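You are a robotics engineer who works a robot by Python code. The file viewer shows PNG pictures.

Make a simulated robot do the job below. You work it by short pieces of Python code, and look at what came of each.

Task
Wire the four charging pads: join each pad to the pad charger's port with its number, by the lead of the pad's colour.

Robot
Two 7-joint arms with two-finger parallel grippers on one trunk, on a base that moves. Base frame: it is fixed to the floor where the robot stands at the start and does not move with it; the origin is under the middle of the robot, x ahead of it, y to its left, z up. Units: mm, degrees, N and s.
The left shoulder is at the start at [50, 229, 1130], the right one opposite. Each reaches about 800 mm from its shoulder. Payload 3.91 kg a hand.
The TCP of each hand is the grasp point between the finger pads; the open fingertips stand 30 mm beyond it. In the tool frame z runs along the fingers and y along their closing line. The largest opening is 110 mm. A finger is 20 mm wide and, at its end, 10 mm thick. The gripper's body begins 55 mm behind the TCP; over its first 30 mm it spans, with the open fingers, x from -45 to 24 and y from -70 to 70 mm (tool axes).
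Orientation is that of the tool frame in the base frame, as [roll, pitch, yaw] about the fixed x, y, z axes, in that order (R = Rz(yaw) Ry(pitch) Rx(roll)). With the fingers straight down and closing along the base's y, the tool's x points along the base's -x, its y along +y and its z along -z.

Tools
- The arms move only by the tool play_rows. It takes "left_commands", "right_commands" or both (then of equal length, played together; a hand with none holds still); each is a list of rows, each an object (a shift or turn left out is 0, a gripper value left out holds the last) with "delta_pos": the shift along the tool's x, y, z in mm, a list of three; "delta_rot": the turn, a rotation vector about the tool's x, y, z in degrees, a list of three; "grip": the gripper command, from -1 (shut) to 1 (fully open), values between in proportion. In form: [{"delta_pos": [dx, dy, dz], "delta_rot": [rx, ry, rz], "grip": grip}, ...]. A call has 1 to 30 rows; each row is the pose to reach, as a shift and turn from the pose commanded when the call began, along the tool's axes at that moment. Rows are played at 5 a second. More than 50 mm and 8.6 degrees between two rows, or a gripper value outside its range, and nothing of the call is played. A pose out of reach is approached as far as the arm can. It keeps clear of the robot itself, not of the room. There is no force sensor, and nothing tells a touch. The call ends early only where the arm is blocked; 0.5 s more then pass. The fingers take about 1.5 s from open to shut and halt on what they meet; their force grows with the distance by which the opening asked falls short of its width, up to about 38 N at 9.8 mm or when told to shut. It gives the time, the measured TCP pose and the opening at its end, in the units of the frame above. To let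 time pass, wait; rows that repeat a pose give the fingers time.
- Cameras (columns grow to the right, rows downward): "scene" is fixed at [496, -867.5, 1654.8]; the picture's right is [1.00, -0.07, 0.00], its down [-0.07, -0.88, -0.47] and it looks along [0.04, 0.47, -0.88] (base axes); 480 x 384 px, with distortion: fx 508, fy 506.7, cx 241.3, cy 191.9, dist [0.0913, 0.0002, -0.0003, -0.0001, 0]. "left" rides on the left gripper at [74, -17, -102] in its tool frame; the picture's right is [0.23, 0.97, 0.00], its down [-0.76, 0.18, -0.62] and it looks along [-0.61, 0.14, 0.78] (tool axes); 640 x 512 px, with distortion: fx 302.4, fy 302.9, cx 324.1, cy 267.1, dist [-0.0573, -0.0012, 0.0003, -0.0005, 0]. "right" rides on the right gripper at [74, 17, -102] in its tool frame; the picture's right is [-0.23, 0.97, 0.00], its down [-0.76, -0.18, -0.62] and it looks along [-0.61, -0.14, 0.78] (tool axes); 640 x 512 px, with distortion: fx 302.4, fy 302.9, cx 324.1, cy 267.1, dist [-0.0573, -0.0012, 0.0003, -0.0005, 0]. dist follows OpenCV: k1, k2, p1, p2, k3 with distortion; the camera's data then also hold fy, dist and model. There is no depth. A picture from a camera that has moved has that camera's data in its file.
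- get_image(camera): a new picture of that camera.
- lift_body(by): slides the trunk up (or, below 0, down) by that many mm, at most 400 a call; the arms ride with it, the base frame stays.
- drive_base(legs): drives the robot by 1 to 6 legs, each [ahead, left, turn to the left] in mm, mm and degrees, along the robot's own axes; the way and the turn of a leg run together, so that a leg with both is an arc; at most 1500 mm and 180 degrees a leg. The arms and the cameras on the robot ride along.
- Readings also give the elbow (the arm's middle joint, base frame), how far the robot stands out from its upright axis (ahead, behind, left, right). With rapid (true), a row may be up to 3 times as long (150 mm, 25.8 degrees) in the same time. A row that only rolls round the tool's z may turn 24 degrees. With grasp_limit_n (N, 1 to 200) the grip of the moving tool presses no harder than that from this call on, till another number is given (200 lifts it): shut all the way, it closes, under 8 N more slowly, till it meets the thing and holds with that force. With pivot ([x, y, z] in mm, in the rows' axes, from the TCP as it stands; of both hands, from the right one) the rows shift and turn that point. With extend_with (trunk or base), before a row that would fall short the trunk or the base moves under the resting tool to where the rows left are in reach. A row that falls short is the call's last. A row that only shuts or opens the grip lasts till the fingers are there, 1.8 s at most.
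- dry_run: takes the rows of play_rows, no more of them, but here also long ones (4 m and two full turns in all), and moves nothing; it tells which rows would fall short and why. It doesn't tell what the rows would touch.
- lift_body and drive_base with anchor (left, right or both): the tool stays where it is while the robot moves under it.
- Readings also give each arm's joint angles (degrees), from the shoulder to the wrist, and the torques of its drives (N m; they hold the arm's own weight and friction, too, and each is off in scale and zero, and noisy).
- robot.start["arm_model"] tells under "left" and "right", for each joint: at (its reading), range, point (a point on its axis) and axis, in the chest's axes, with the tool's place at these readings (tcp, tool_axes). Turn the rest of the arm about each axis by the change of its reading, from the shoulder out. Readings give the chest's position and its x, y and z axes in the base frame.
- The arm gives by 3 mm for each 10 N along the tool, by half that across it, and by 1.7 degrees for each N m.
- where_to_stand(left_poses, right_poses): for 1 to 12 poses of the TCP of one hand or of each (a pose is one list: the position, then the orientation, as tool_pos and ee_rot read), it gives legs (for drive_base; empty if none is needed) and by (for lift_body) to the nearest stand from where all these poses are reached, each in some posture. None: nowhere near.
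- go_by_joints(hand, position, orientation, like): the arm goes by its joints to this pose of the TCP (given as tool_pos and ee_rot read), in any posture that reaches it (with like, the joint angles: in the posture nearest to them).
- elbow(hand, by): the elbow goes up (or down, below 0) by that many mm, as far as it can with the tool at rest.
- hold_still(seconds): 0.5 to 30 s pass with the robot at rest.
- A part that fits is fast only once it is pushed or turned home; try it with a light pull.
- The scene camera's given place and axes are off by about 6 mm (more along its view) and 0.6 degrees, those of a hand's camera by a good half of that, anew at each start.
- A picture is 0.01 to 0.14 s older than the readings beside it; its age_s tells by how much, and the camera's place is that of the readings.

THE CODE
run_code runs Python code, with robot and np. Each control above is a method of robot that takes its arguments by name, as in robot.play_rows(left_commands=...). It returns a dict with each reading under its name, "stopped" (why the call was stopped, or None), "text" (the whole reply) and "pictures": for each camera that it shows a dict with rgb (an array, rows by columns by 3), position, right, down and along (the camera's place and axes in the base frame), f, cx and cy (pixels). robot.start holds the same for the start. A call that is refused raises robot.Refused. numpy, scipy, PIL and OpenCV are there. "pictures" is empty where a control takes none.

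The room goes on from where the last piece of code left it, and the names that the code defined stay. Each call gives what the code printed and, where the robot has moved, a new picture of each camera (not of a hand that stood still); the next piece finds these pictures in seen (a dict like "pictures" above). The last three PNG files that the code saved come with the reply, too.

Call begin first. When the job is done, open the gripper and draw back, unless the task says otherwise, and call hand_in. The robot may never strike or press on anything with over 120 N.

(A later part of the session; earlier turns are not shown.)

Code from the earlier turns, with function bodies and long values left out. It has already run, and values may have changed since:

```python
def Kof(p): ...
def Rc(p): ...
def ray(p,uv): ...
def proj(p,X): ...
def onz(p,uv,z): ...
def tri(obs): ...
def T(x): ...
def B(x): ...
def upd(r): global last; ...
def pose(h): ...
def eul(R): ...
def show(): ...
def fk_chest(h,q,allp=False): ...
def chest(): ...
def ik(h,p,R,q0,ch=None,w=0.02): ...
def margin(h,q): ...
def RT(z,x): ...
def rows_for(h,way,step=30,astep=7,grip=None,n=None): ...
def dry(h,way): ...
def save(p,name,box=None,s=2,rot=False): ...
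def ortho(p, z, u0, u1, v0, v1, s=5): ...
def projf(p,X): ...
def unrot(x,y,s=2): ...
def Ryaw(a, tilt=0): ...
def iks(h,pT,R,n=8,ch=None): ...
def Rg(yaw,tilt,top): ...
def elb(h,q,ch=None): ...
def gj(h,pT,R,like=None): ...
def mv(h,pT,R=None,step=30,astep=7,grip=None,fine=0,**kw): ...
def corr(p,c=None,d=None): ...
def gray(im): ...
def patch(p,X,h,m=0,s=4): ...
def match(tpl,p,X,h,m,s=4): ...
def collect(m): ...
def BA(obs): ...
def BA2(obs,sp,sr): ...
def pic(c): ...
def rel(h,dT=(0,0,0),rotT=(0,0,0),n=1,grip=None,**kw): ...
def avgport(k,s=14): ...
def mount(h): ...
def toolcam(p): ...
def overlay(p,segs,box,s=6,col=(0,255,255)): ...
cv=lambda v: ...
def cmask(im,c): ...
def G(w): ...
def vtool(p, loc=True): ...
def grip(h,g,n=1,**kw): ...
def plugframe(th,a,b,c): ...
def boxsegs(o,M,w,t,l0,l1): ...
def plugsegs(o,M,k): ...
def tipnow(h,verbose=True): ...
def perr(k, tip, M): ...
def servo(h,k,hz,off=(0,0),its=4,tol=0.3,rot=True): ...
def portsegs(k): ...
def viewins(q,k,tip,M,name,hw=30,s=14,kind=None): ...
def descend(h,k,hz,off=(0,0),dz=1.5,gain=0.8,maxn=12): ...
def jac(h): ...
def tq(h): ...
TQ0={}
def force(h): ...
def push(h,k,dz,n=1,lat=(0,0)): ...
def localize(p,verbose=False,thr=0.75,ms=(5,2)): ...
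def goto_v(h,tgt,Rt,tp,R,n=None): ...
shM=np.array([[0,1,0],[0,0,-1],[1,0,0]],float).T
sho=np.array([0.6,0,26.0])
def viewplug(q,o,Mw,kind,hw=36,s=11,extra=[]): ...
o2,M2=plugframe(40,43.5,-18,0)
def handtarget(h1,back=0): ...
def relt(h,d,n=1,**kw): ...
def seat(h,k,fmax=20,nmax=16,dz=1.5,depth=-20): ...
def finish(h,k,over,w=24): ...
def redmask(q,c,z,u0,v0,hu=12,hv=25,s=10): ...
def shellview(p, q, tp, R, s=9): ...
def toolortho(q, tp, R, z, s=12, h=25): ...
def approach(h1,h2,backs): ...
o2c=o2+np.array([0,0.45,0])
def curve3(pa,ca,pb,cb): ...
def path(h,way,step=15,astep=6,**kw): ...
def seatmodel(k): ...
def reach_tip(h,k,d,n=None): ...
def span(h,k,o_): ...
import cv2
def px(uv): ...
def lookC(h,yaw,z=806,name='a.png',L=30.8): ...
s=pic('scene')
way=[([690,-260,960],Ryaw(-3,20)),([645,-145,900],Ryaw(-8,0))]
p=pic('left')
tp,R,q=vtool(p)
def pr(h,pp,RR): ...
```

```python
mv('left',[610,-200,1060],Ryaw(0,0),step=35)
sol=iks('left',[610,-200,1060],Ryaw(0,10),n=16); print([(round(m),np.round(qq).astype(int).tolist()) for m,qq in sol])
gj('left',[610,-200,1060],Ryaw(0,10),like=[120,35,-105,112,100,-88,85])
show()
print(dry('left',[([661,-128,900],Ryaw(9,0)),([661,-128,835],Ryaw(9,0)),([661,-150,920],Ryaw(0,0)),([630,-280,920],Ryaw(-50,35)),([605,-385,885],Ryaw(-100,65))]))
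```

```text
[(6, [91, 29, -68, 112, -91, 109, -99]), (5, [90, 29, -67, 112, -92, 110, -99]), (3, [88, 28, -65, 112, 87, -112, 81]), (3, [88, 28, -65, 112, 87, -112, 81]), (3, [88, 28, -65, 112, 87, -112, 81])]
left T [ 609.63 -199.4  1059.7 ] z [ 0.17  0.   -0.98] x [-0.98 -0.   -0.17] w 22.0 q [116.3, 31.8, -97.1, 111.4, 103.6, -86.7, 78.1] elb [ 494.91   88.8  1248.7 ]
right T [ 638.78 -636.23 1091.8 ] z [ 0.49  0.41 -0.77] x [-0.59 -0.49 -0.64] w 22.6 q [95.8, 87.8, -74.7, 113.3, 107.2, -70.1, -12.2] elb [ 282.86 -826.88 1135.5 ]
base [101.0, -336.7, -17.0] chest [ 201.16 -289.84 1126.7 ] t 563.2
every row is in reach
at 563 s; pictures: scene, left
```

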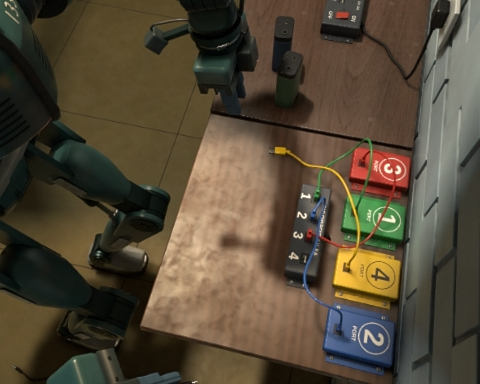

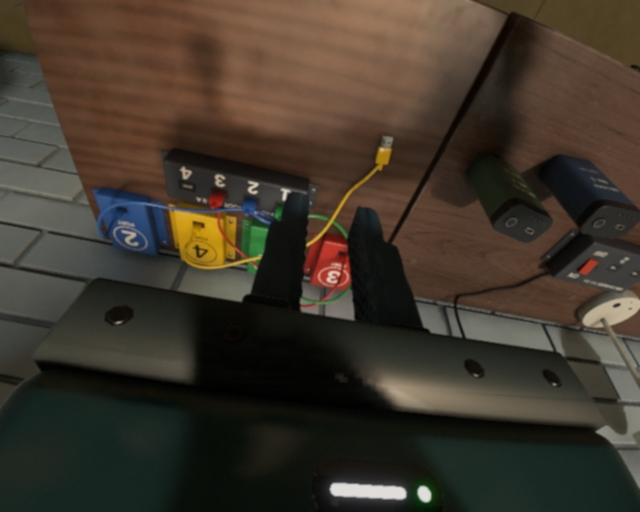

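```python
Rs=Ryaw(8,0)
path('left',[([650,-140,950],Rs),([661.3,-125.5,880],Rs)],step=30,astep=7)
mv('left',[661.3,-125.5,847],Rs,step=15,grip=G(24))
p=pic('left'); tp,R,q=vtool(p); print(tp, localize(p)[2])
r=shellview(p,q,tp,R,s=11); print(type(r))
if r is not None: save(r,'a.png',None,1)
def lookA(h,yaw,z=808.3,name='b.png'):
    p=corr(pic(h))
    tp=T(pose(h)[0]); print('tcp',tp)
    d=np.array([np.cos(np.radians(yaw)),np.sin(np.radians(yaw))])
    cc=tp[:2]+12*d; u0,u1,v0,v1=cc[0]-30,cc[0]+30,cc[1]-30,cc[1]+30
    im=np.ascontiguousarray(ortho(p,z,u0,u1,v0,v1,12))
    px=lambda uv:(int((v1-uv[1])*12),int((u1-uv[0])*12))
    cv2.line(im,px(tp[:2]-8*d),px(tp[:2]+40*d),(0,255,255),1)
    c=tp[:2]-0.6*d; nn=np.array([-d[1],d[0]])
    cv2.line(im,px(c-6*nn),px(c+6*nn),(0,255,255),1)
    save(im,name,None,1)
lookA('left',8)
show()
```

```text
[ 663.52 -125.55  847.07] 1
<class 'numpy.ndarray'>
tcp [ 664.53 -125.44  846.4 ]
left T [ 664.53 -125.44  846.4 ] z [-0. -0. -1.] x [-0.99 -0.14  0.01] w 23.6 q [93.2, 36.7, -111.0, 98.0, 90.3, -70.8, 68.1] elb [ 506.71  112.79 1133.1 ]
right T [ 638.84 -636.42 1091.6 ] z [ 0.5   0.41 -0.77] x [-0.59 -0.49 -0.64] w 22.6 q [95.7, 87.9, -74.8, 113.4, 107.1, -69.9, -12.3] elb [ 286.45 -825.95 1136.6 ]
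base [101.0, -336.7, -17.0] chest [ 199.67 -289.47 1129.1 ] t 566.9
at 567 s; pictures: scene, left, a.png, b.png
```

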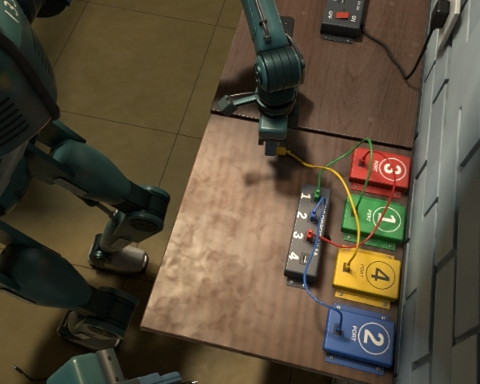

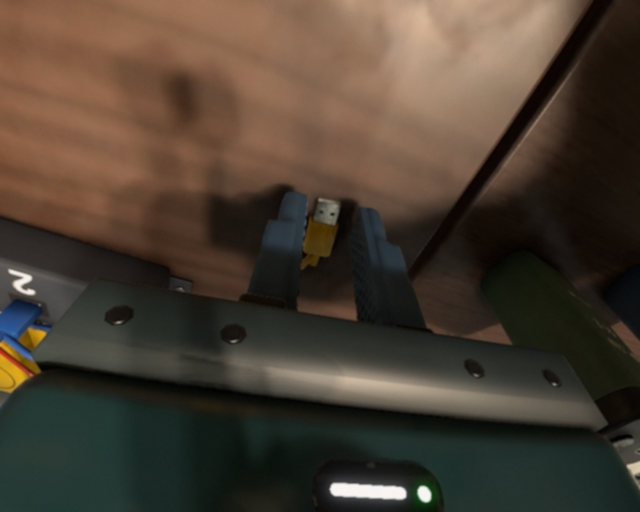

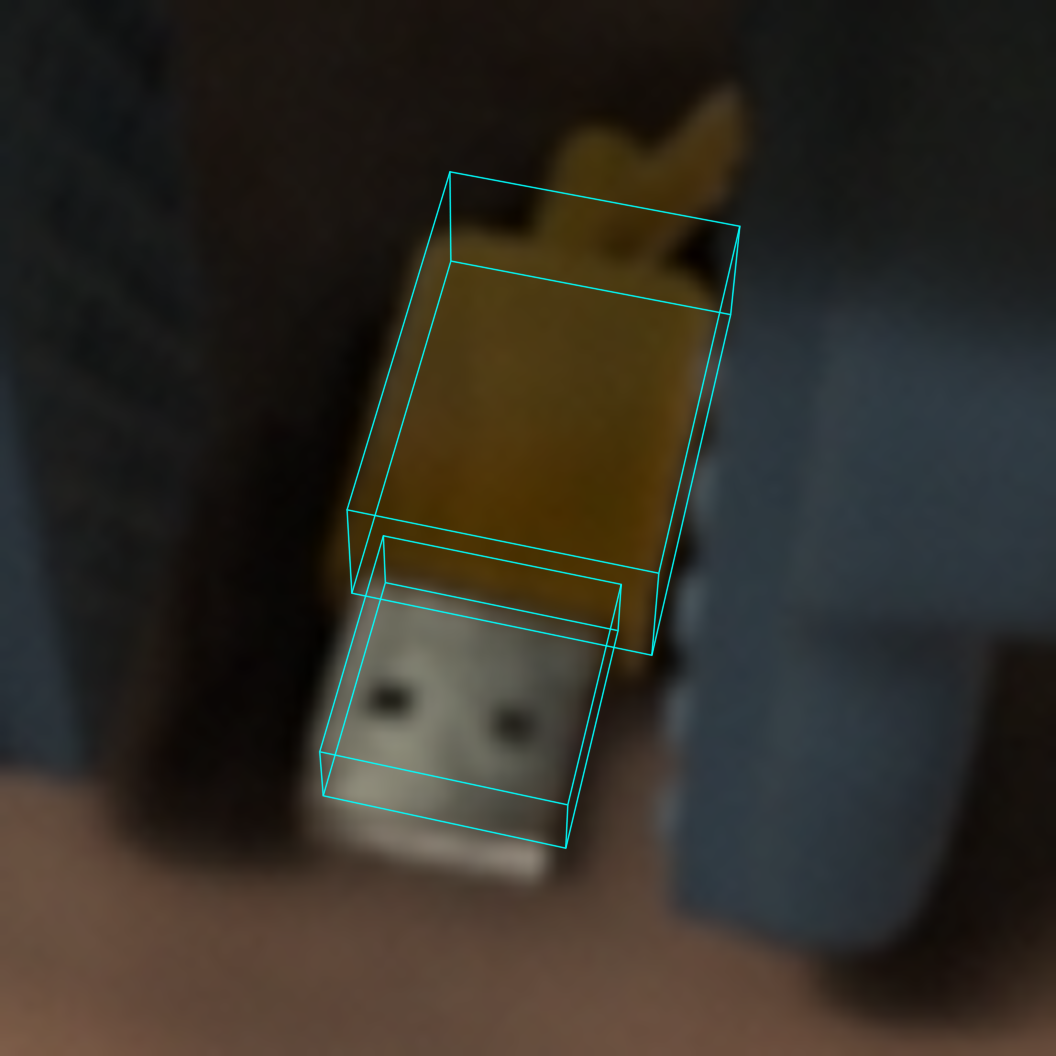

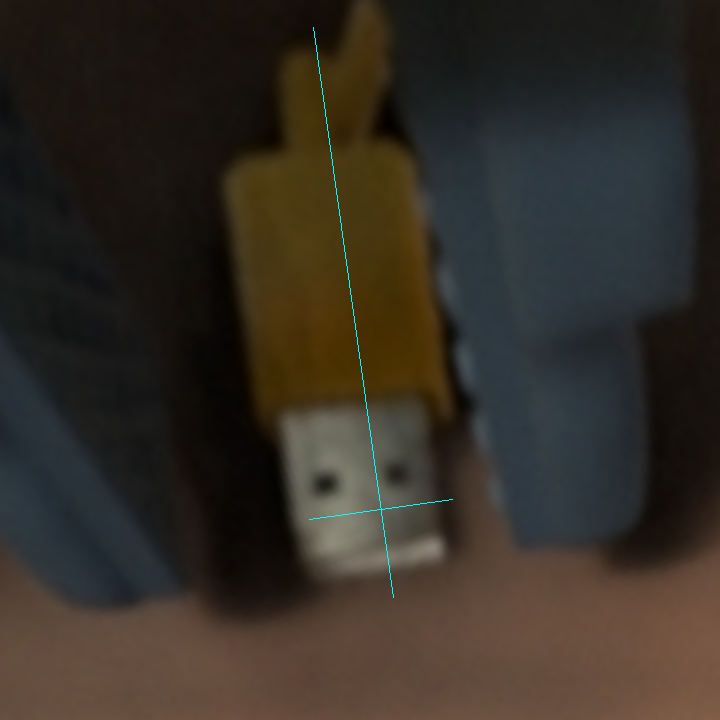

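```python
rel('left',(-3.0,0.7,-8),n=2)
lookA('left',8,name='a.png')
z=T(pose('left')[0])[2]
rel('left',(0,0,float(np.clip(833.0-z,-6.5,-4.5))),n=2)
lookA('left',8,name='b.png')
```

```text
tcp [ 660.01 -123.73  839.3 ]
tcp [ 660.71 -124.97  833.6 ]
at 568 s; pictures: scene, left, a.png, b.png
```

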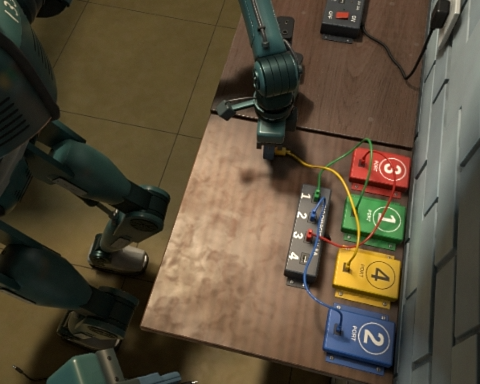

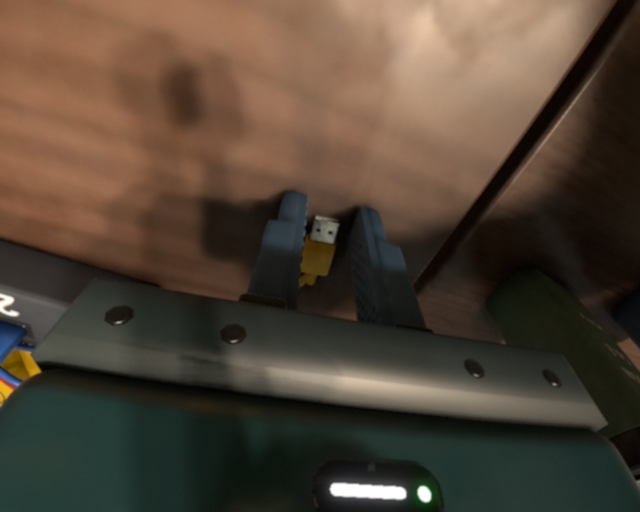

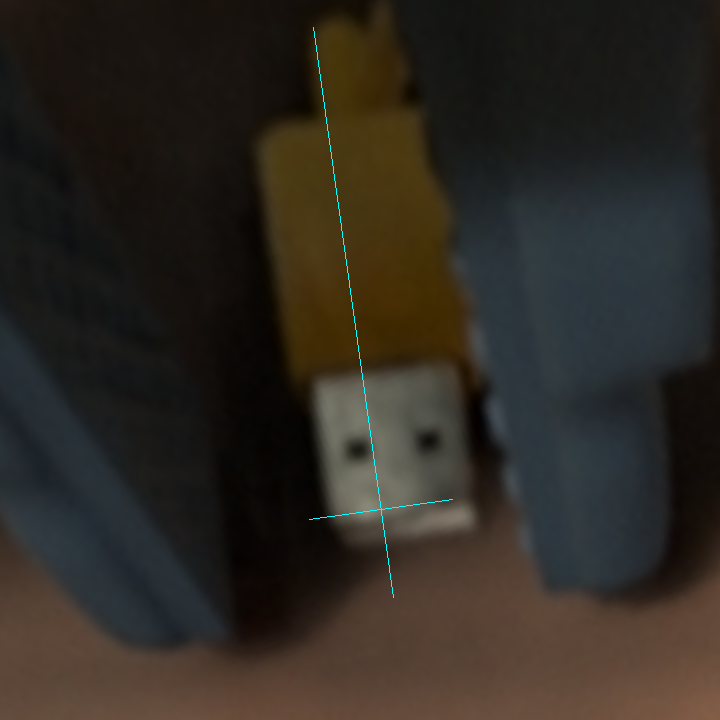

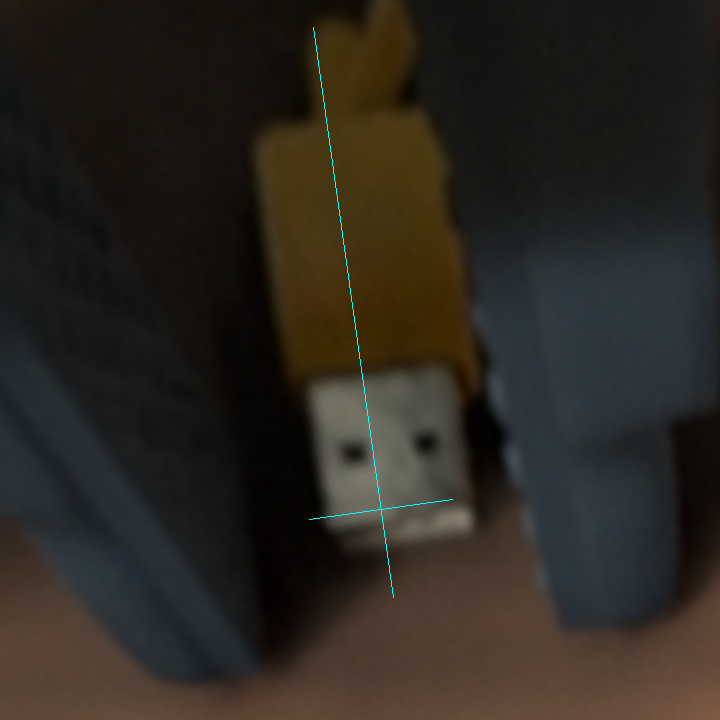

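```python
rel('left',(0.1,-1.0,-0.6),n=1)
grip('left',G(16),2)
grip('left',-1,2)
lookA('left',8,name='a.png')
rel('left',(0,-3,30),n=3)
show()
p=pic('left'); tp,R,q=vtool(p,False)
save(viewplug(q,B(tp)+R@sho,R@shM,'A',hw=48,s=9),'b.png',None,1)
s=pic('scene'); save(s,'c.png',(120,60,440,384),3)
```

```text
tcp [ 660.93 -125.32  833.6 ]
left T [ 660.72 -128.95  862.7 ] z [-0. -0. -1.] x [-0.99 -0.14  0.01] w 11.6 q [94.3, 37.0, -109.5, 99.5, 91.0, -72.8, 69.2] elb [ 504.82  111.15 1141.1 ]
right T [ 638.84 -636.42 1091.6 ] z [ 0.5   0.41 -0.77] x [-0.59 -0.49 -0.64] w 22.6 q [95.7, 87.9, -74.8, 113.4, 107.1, -69.9, -12.3] elb [ 286.45 -825.95 1136.6 ]
base [101.0, -336.7, -17.0] chest [ 199.67 -289.47 1129.1 ] t 571.6
at 572 s; pictures: scene, left, a.png, b.png, c.png
```

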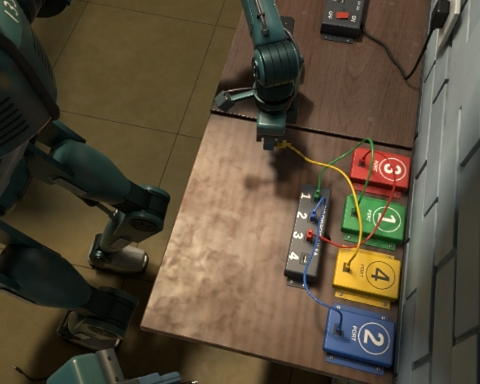

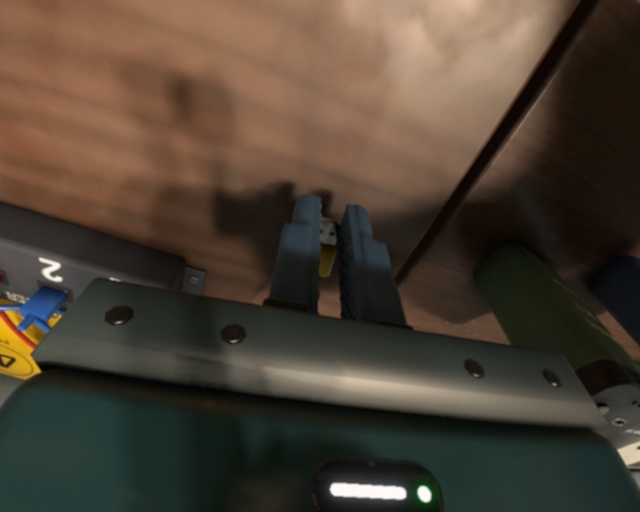

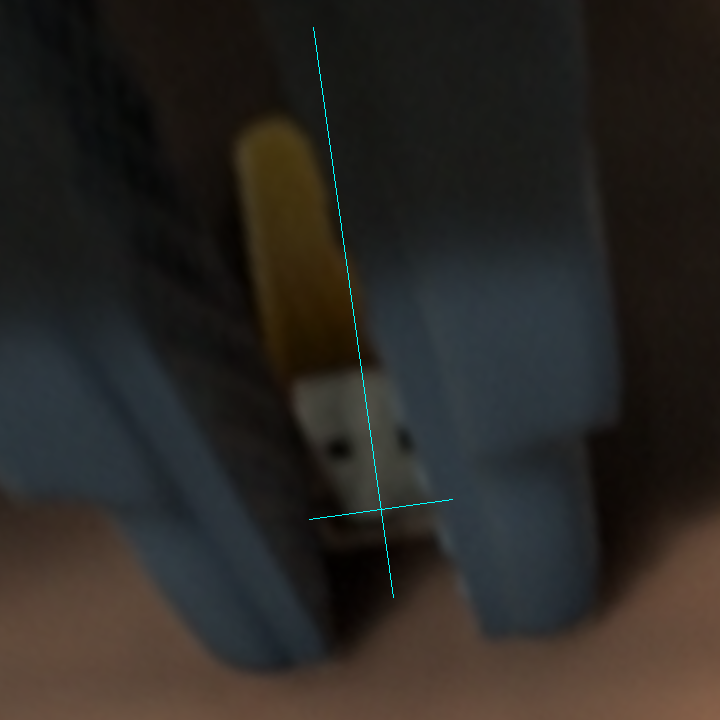

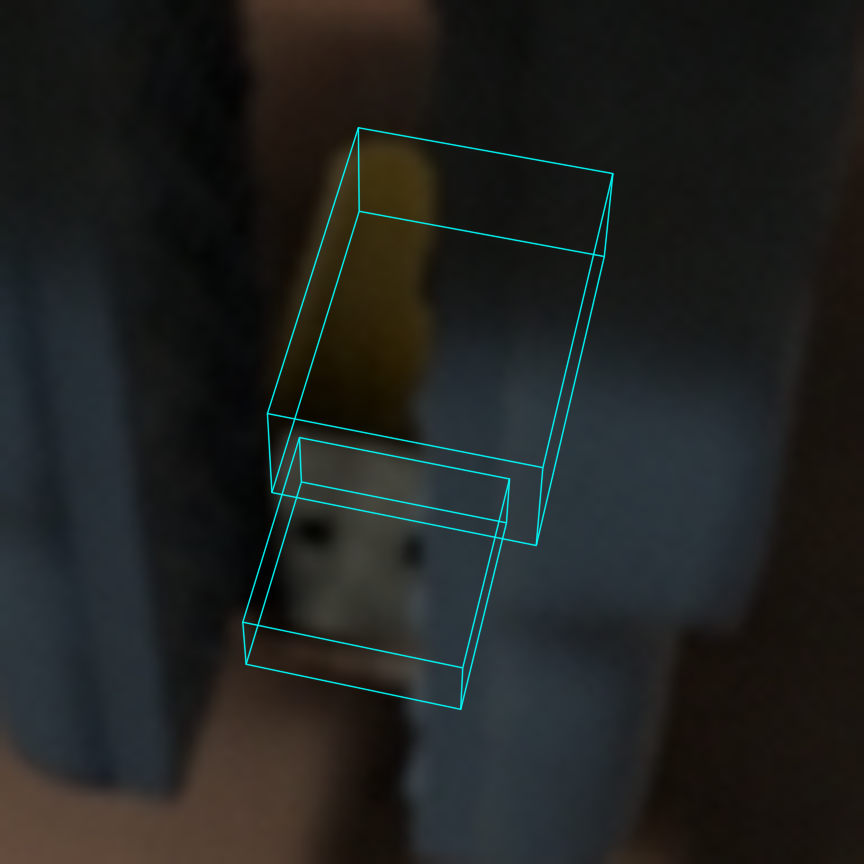

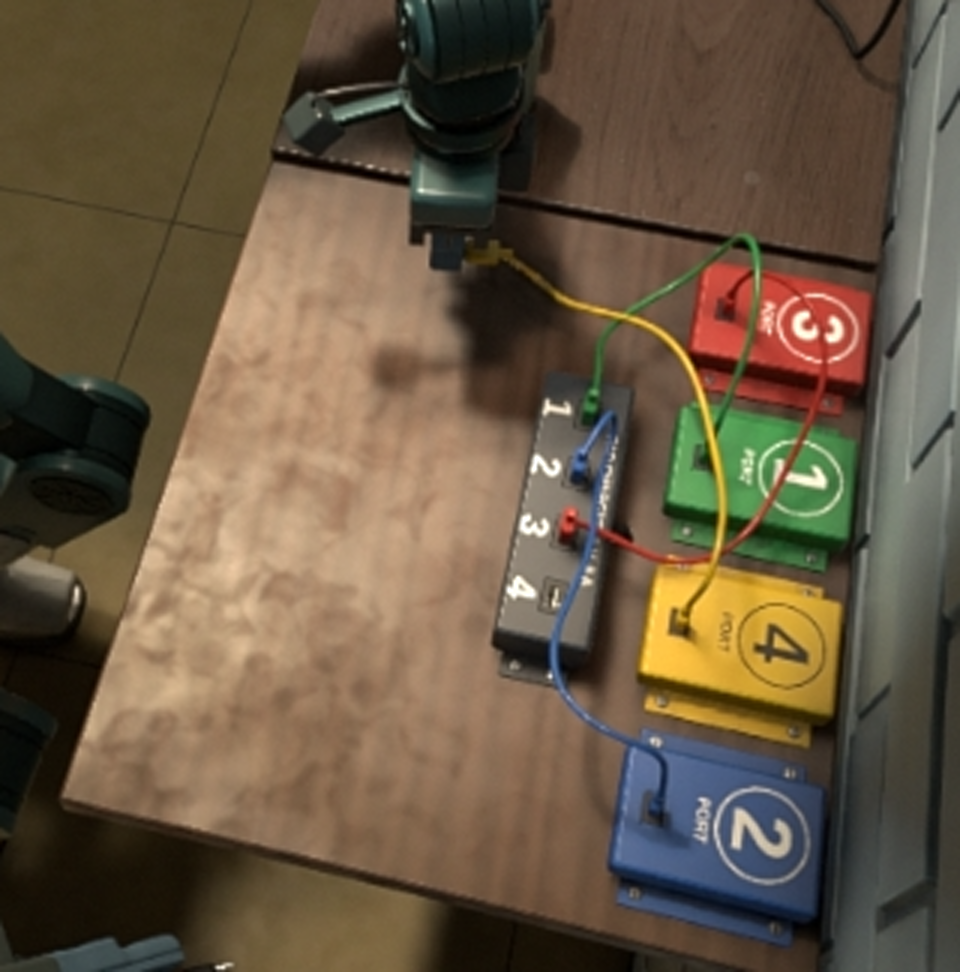

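```python
sho=np.array([0.6,0,25.4])
rearS=sho+np.array([-33,0,0])
print(span('left','y',rearS))
path('left',[([665,-160,950],Ryaw(0,5)),([635,-270,950],Ryaw(-45,35))],step=22,astep=6)
print(span('left','y',rearS))
s=pic('scene'); save(s,'a.png',(120,60,440,384),3)
path('left',[([612,-360,920],Ryaw(-90,60)),([605,-375,895],Ryaw(-100,65))],step=18,astep=6)
print(span('left','y',rearS))
show()
s=pic('scene'); save(s,'b.png',(120,60,440,384),3)
```

```text
263.5919501258715
205.4560137670958
255.83335670593246
left T [ 606.42 -373.84  895.2 ] z [-0.16 -0.89 -0.42] x [ 0.07  0.42 -0.91] w 11.6 q [65.2, 26.9, -85.8, 95.2, 120.9, -36.6, -62.2] elb [ 504.62   64.5  1007.7 ]
right T [ 638.87 -636.52 1091.6 ] z [ 0.5   0.41 -0.77] x [-0.59 -0.49 -0.64] w 22.6 q [95.6, 87.8, -74.5, 113.4, 107.1, -70.0, -12.2] elb [ 287.66 -827.45 1133.6 ]
base [101.0, -336.7, -17.0] chest [ 199.99 -289.48 1128.4 ] t 577.4
at 577 s; pictures: scene, left, a.png, b.png
```

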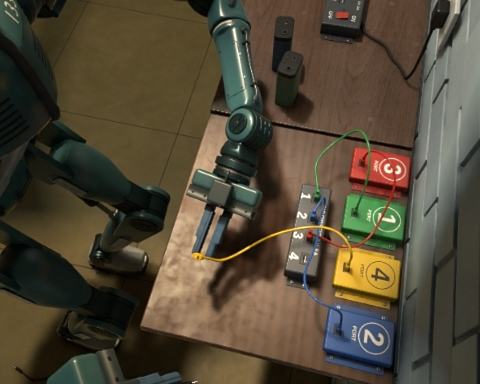

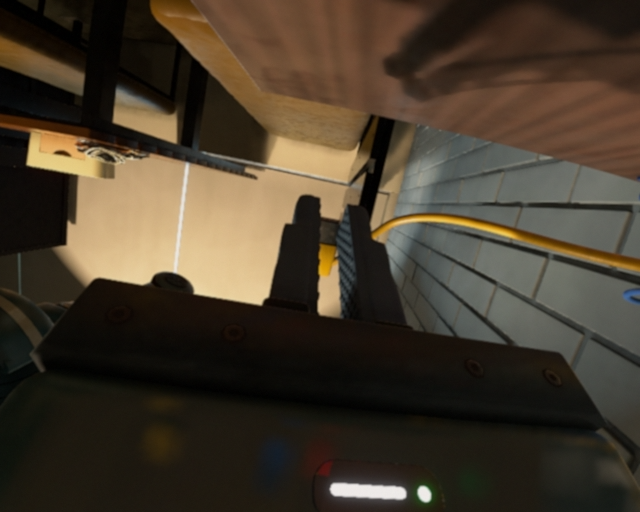

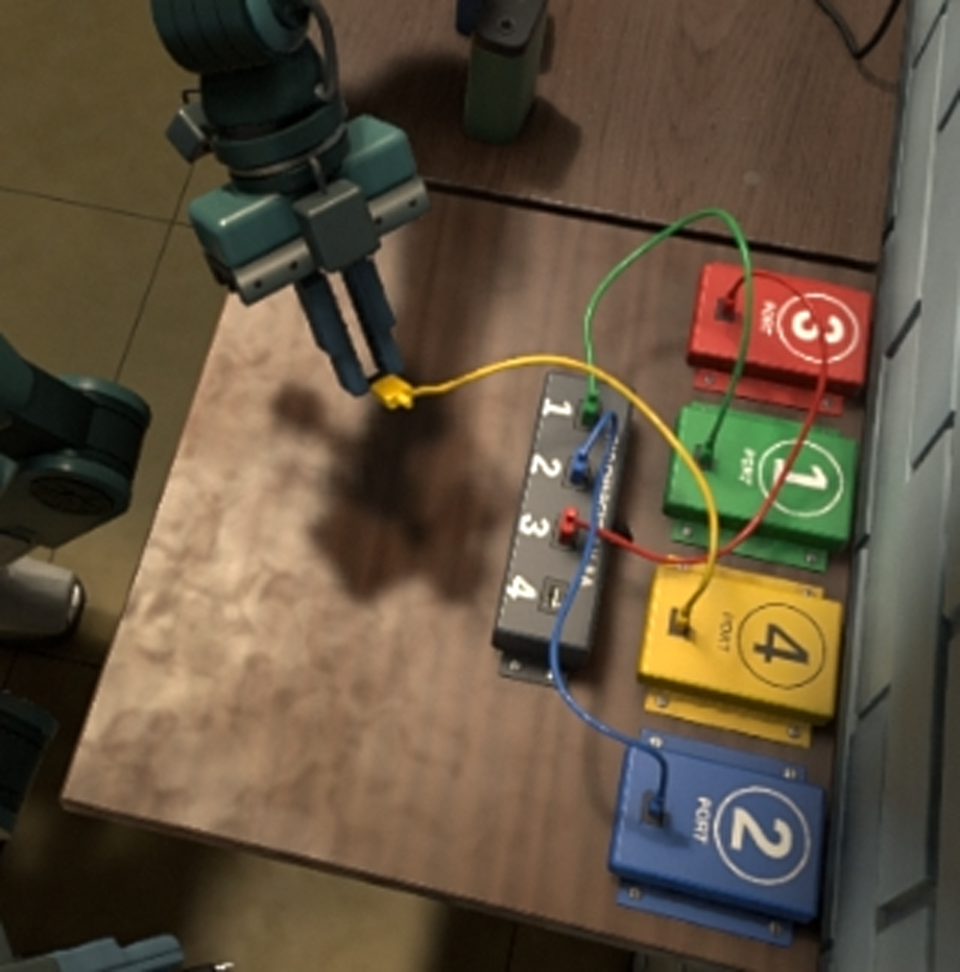

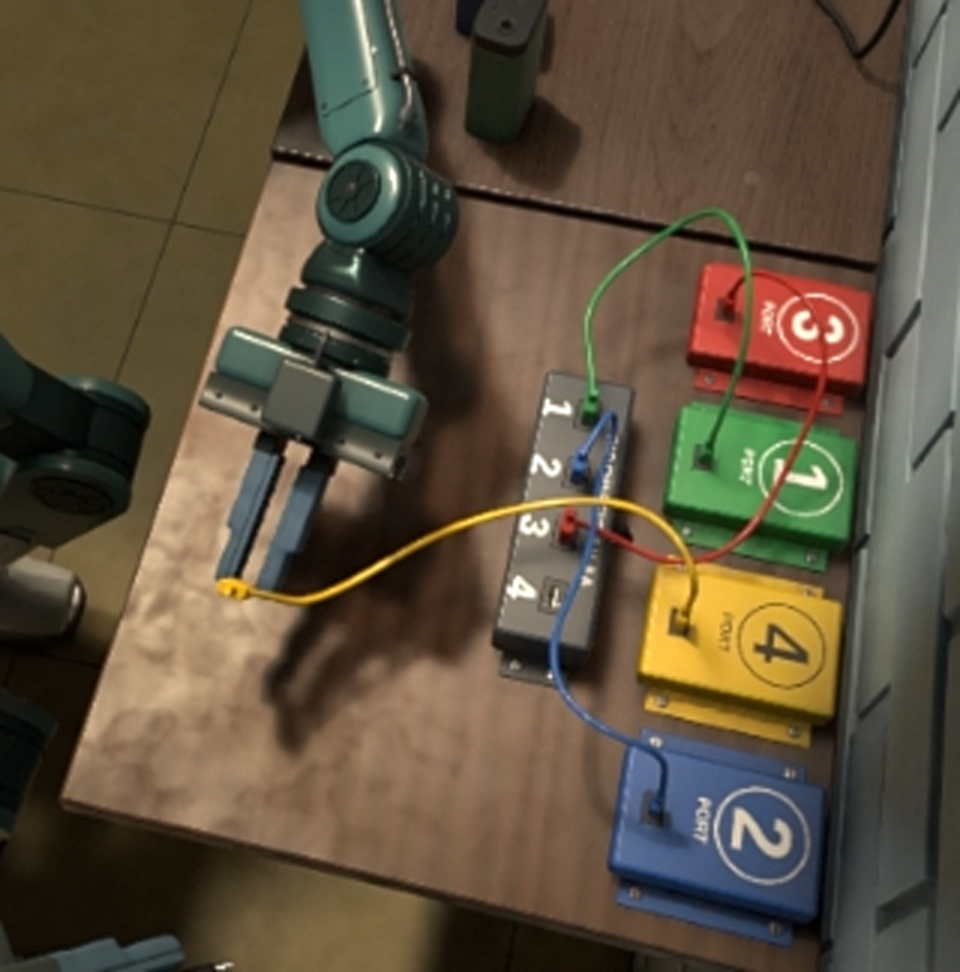

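```python
t2,R2,o,Mw,qr=handtarget('left',70)
print(t2,np.round(R2-Ryaw(80,65),2))
way=[([620,-600,1020],Ryaw(60,50)),(t2,R2)]
print(dry('right',way))
path('right',way,step=25,astep=6)
show()
p=pic('right'); save(p,'a.png',(160,40,520,330),3,True)
s=pic('scene'); save(s,'b.png',(120,160,340,384),4)
```

```text
[ 584.01 -493.69  942.9 ] [[ 0.  0.  0.]
 [ 0.  0.  0.]
 [-0. -0.  0.]]
every row is in reach
left T [ 606.36 -373.64  895.3 ] z [-0.16 -0.89 -0.43] x [ 0.07  0.42 -0.9 ] w 11.6 q [65.0, 26.9, -85.9, 95.0, 120.7, -36.4, -62.3] elb [ 506.29   62.2  1011.6 ]
right T [ 583.21 -495.13  942.7 ] z [ 0.16  0.89 -0.42] x [-0.07 -0.42 -0.91] w 22.6 q [73.4, 82.2, -93.0, 117.1, 149.0, -41.0, -86.1] elb [ 310.23 -821.87 1110.  ]
base [101.0, -336.7, -17.0] chest [ 201.8  -289.22 1130.2 ] t 579.8
at 580 s; pictures: scene, right, a.png, b.png
```

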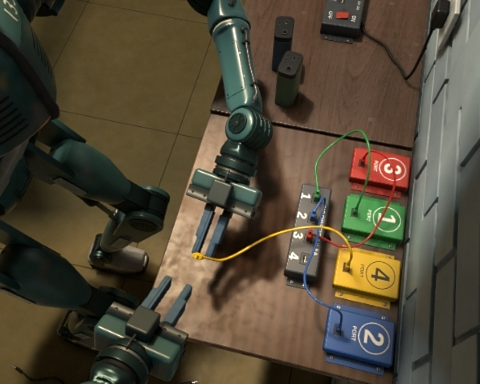

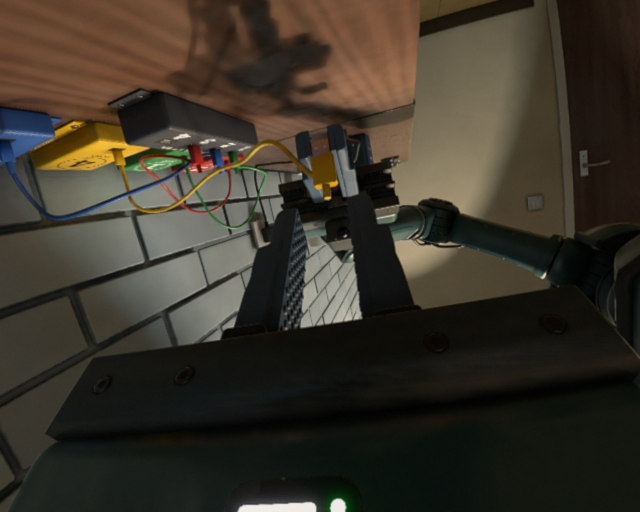

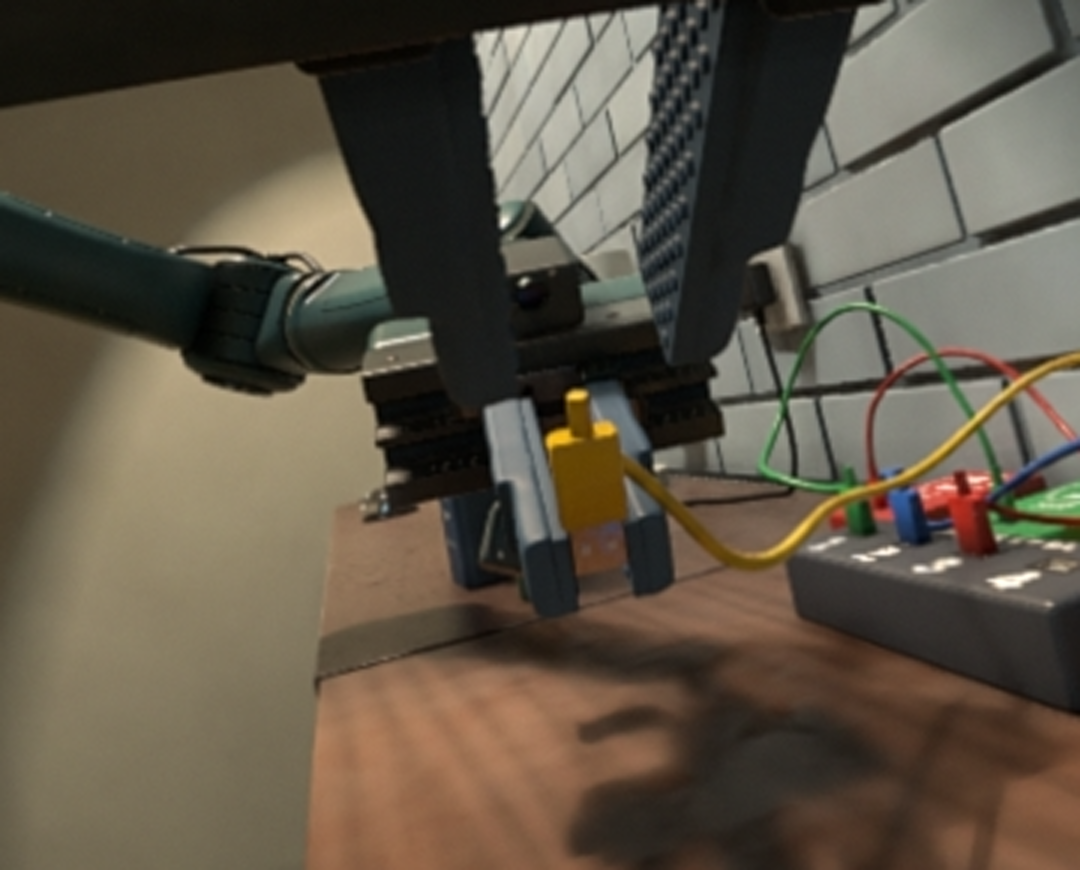

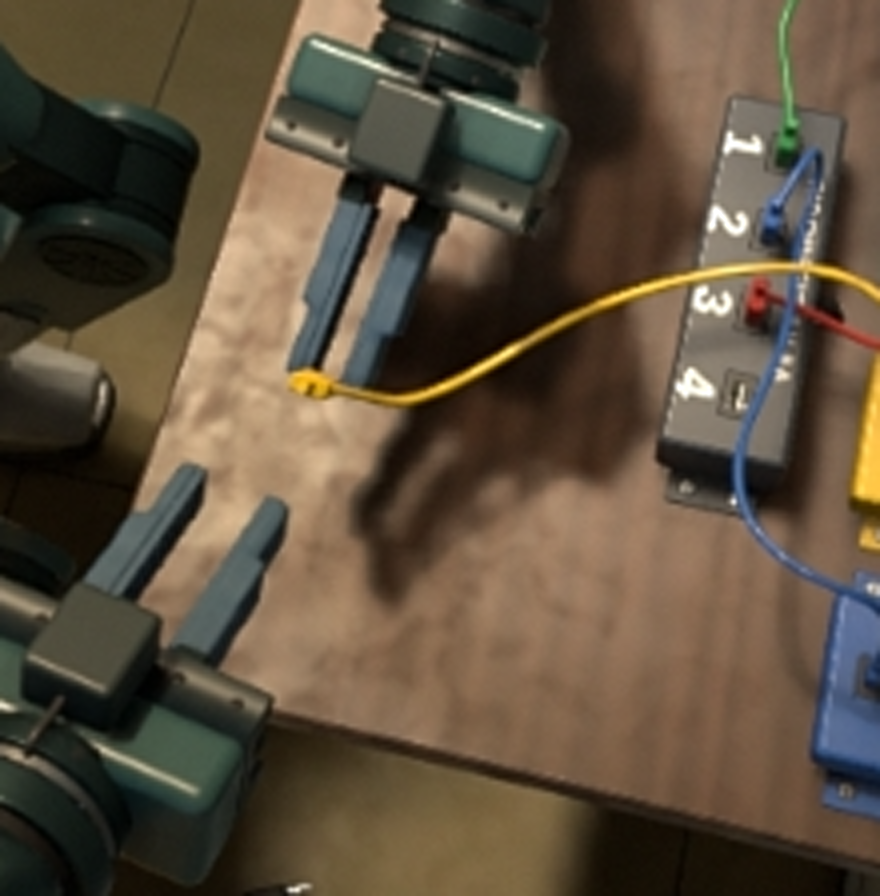

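```python
rel('right',(-30,-25,-15),n=3)
rel('left',(-30,-25,-15),n=4)
print(span('left','y',rearS))
show()
p=pic('right'); save(p,'a.png',(220,90,420,250),5,True)
s=pic('scene'); save(s,'b.png',(120,160,380,384),4)
```

```text
287.583770431627
left T [ 576.78 -398.45  880.6 ] z [-0.16 -0.89 -0.43] x [ 0.07  0.42 -0.9 ] w 11.6 q [66.0, 24.4, -91.0, 98.6, 116.4, -29.4, -56.8] elb [ 512.19   54.52 1010.1 ]
right T [ 554.69 -520.65  928.5 ] z [ 0.16  0.89 -0.43] x [-0.07 -0.42 -0.9 ] w 22.6 q [70.0, 88.7, -93.7, 119.3, 151.9, -43.2, -93.4] elb [ 279.24 -828.03 1114.9 ]
base [101.0, -336.7, -17.0] chest [ 200.28 -289.39 1127.5 ] t 582.1
at 582 s; pictures: scene, right, left, a.png, b.png
```

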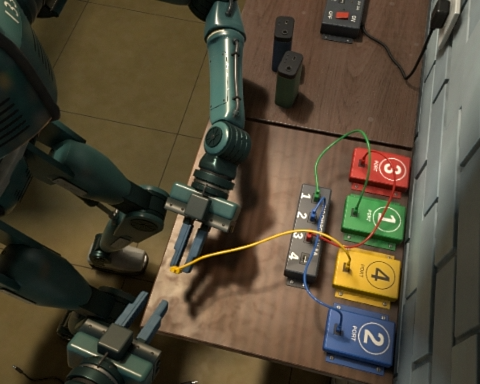

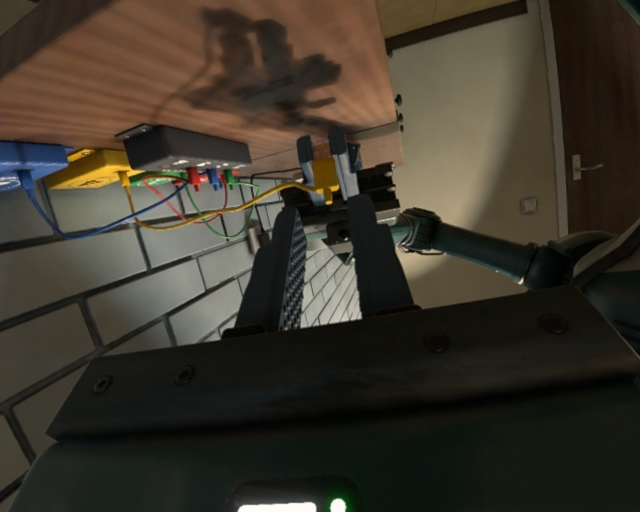

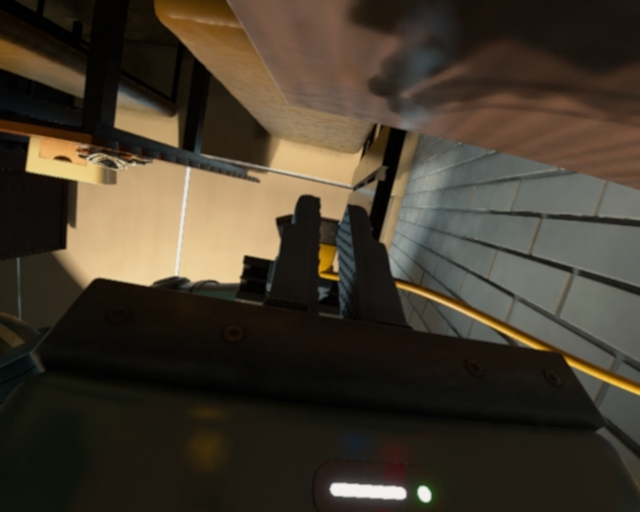

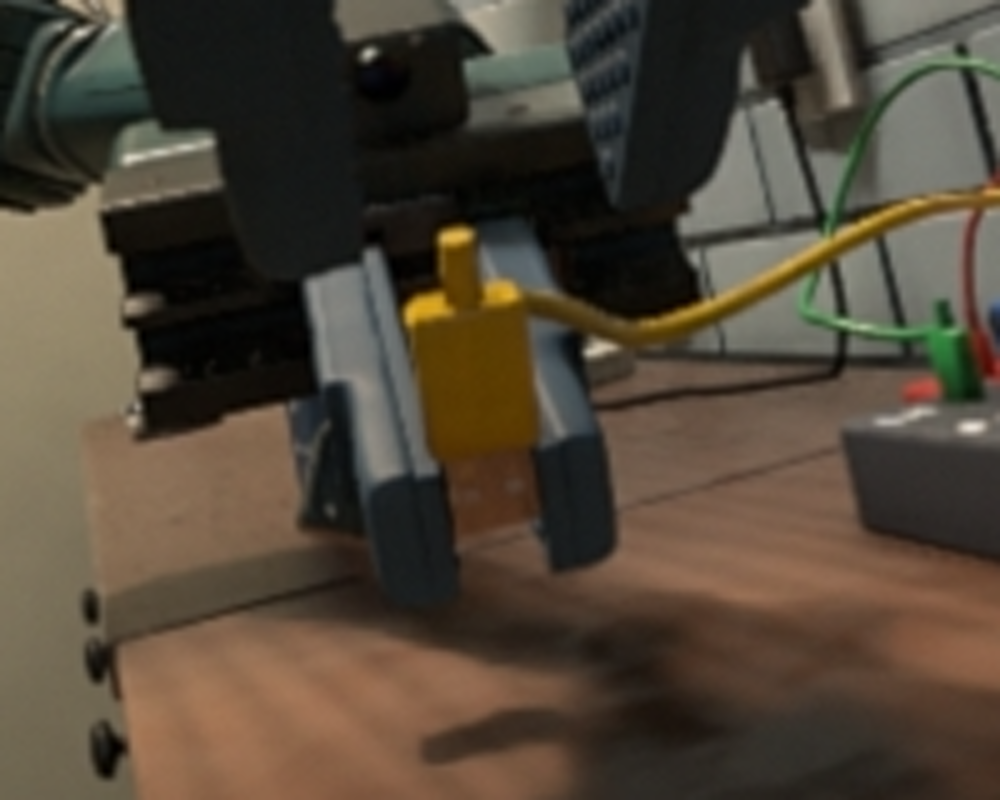

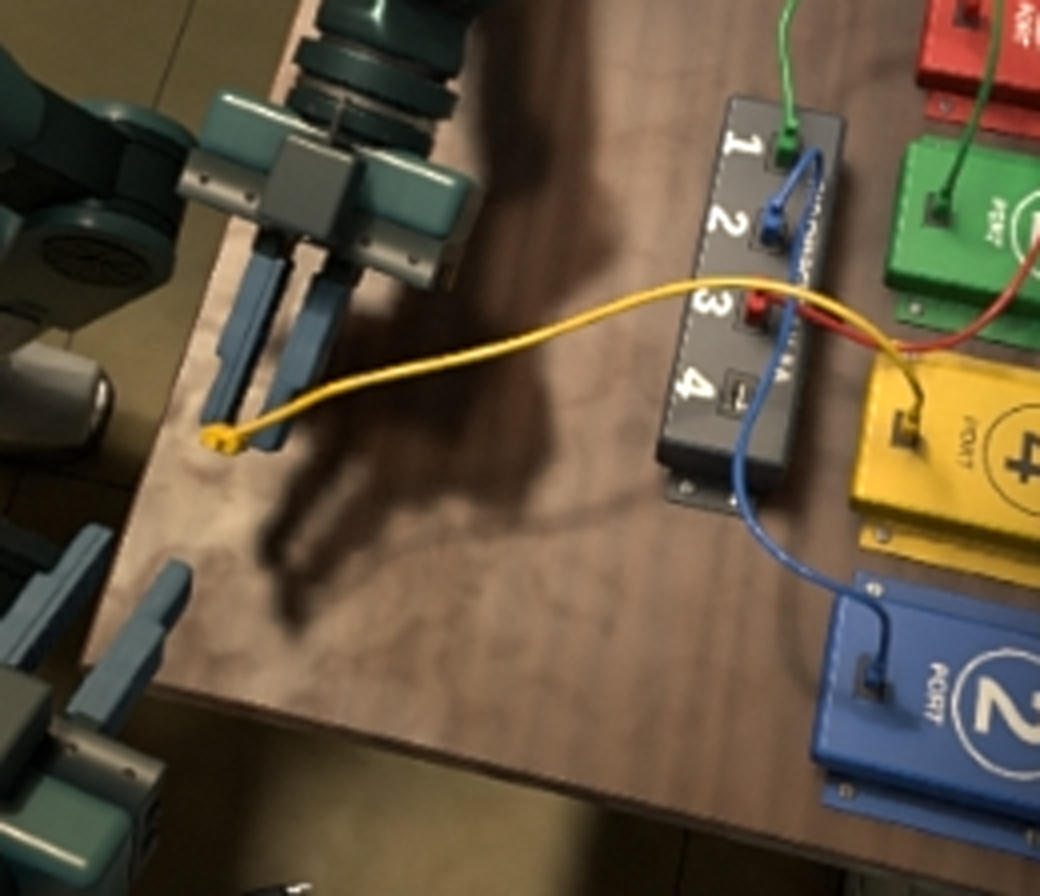

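```python
r=approach('left','right',[32,16])
show()
p=pic('right'); tp,R,q=vtool(p,False)
oo=B(tp)+R@(o2+np.array([0,0,16.0]))
save(viewplug(q,oo,R@M2,'A',hw=55,s=8),'a.png',None,1)
s=pic('scene'); save(s,'b.png',(130,220,230,320),8)
print(localize(p)[2], localize(pic('left'))[2])
```

```text
err [ 0.52 -0.21 -0.14] 0 0
left T [ 577.12 -398.55  880.3 ] z [-0.16 -0.89 -0.43] x [ 0.07  0.42 -0.9 ] w 11.6 q [65.5, 24.3, -91.0, 98.1, 116.4, -29.4, -57.4] elb [ 512.88   52.33 1008.9 ]
right T [ 564.19 -469.9   909.2 ] z [ 0.16  0.9  -0.41] x [-0.07 -0.41 -0.91] w 22.6 q [68.7, 80.2, -96.1, 120.2, 149.7, -33.4, -91.9] elb [ 320.02 -820.65 1101.2 ]
base [101.0, -336.7, -17.0] chest [ 200.55 -288.25 1129.9 ] t 584.1
0 0
at 584 s; pictures: scene, right, a.png, b.png
```

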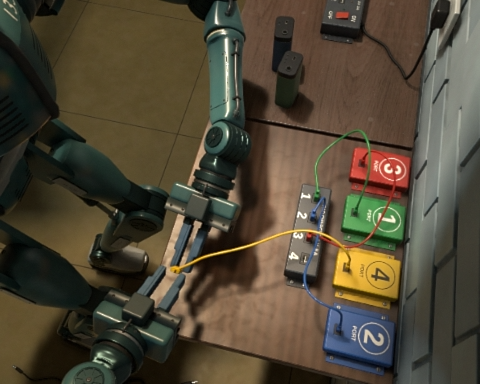

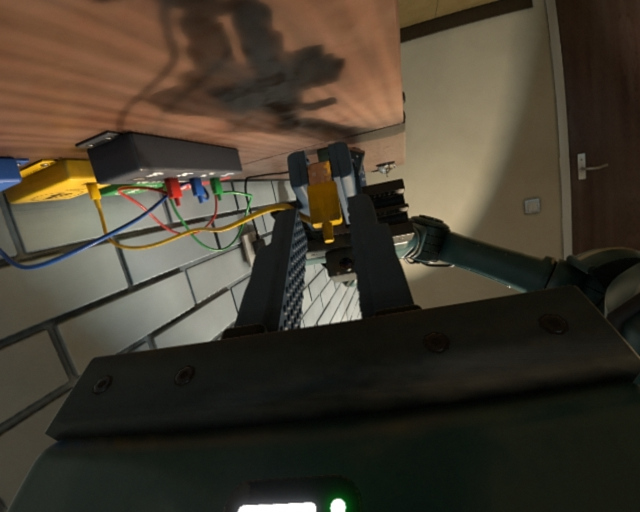

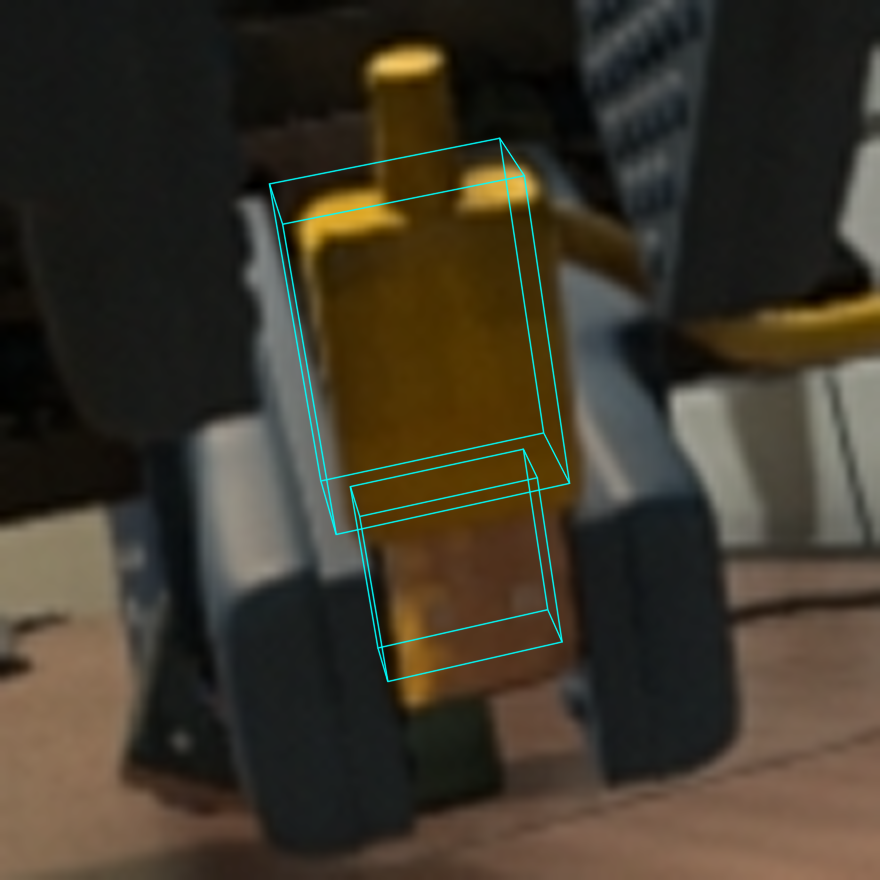

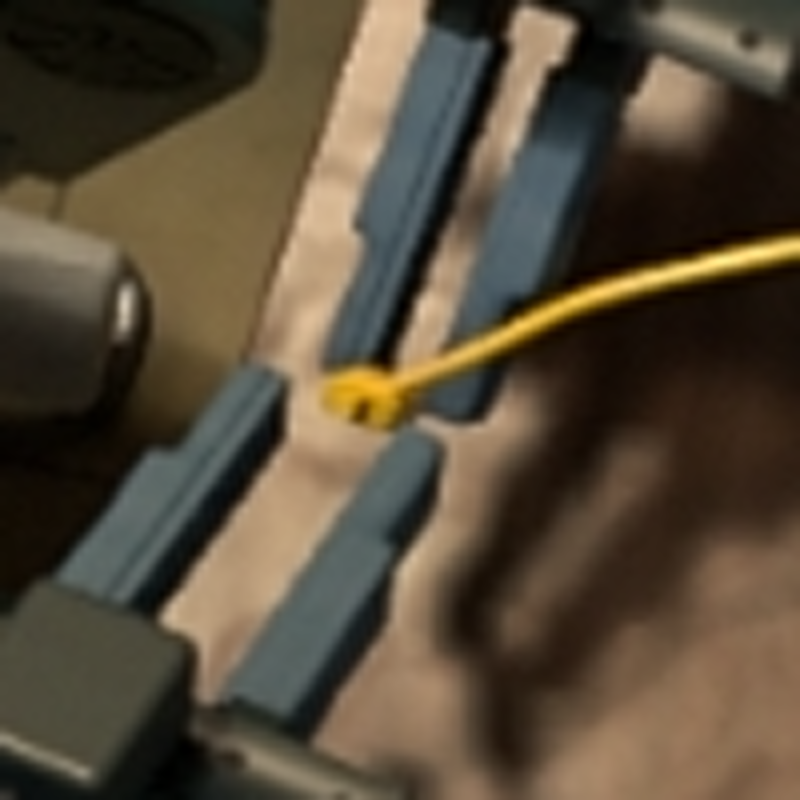

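```python
relt('right',(1.3,-1.0,16.8),n=5)
p=pic('right'); tp,R,q=vtool(p,False)
save(viewplug(q,B(tp)+R@o2,R@M2,'A',hw=55,s=8),'a.png',None,1)
s=pic('scene'); save(s,'b.png',(130,220,230,320),8)
pl=pic('left'); save(pl,'c.png',(250,170,430,320),5,True)
```

```text
at 585 s; pictures: scene, right, a.png, b.png, c.png
```

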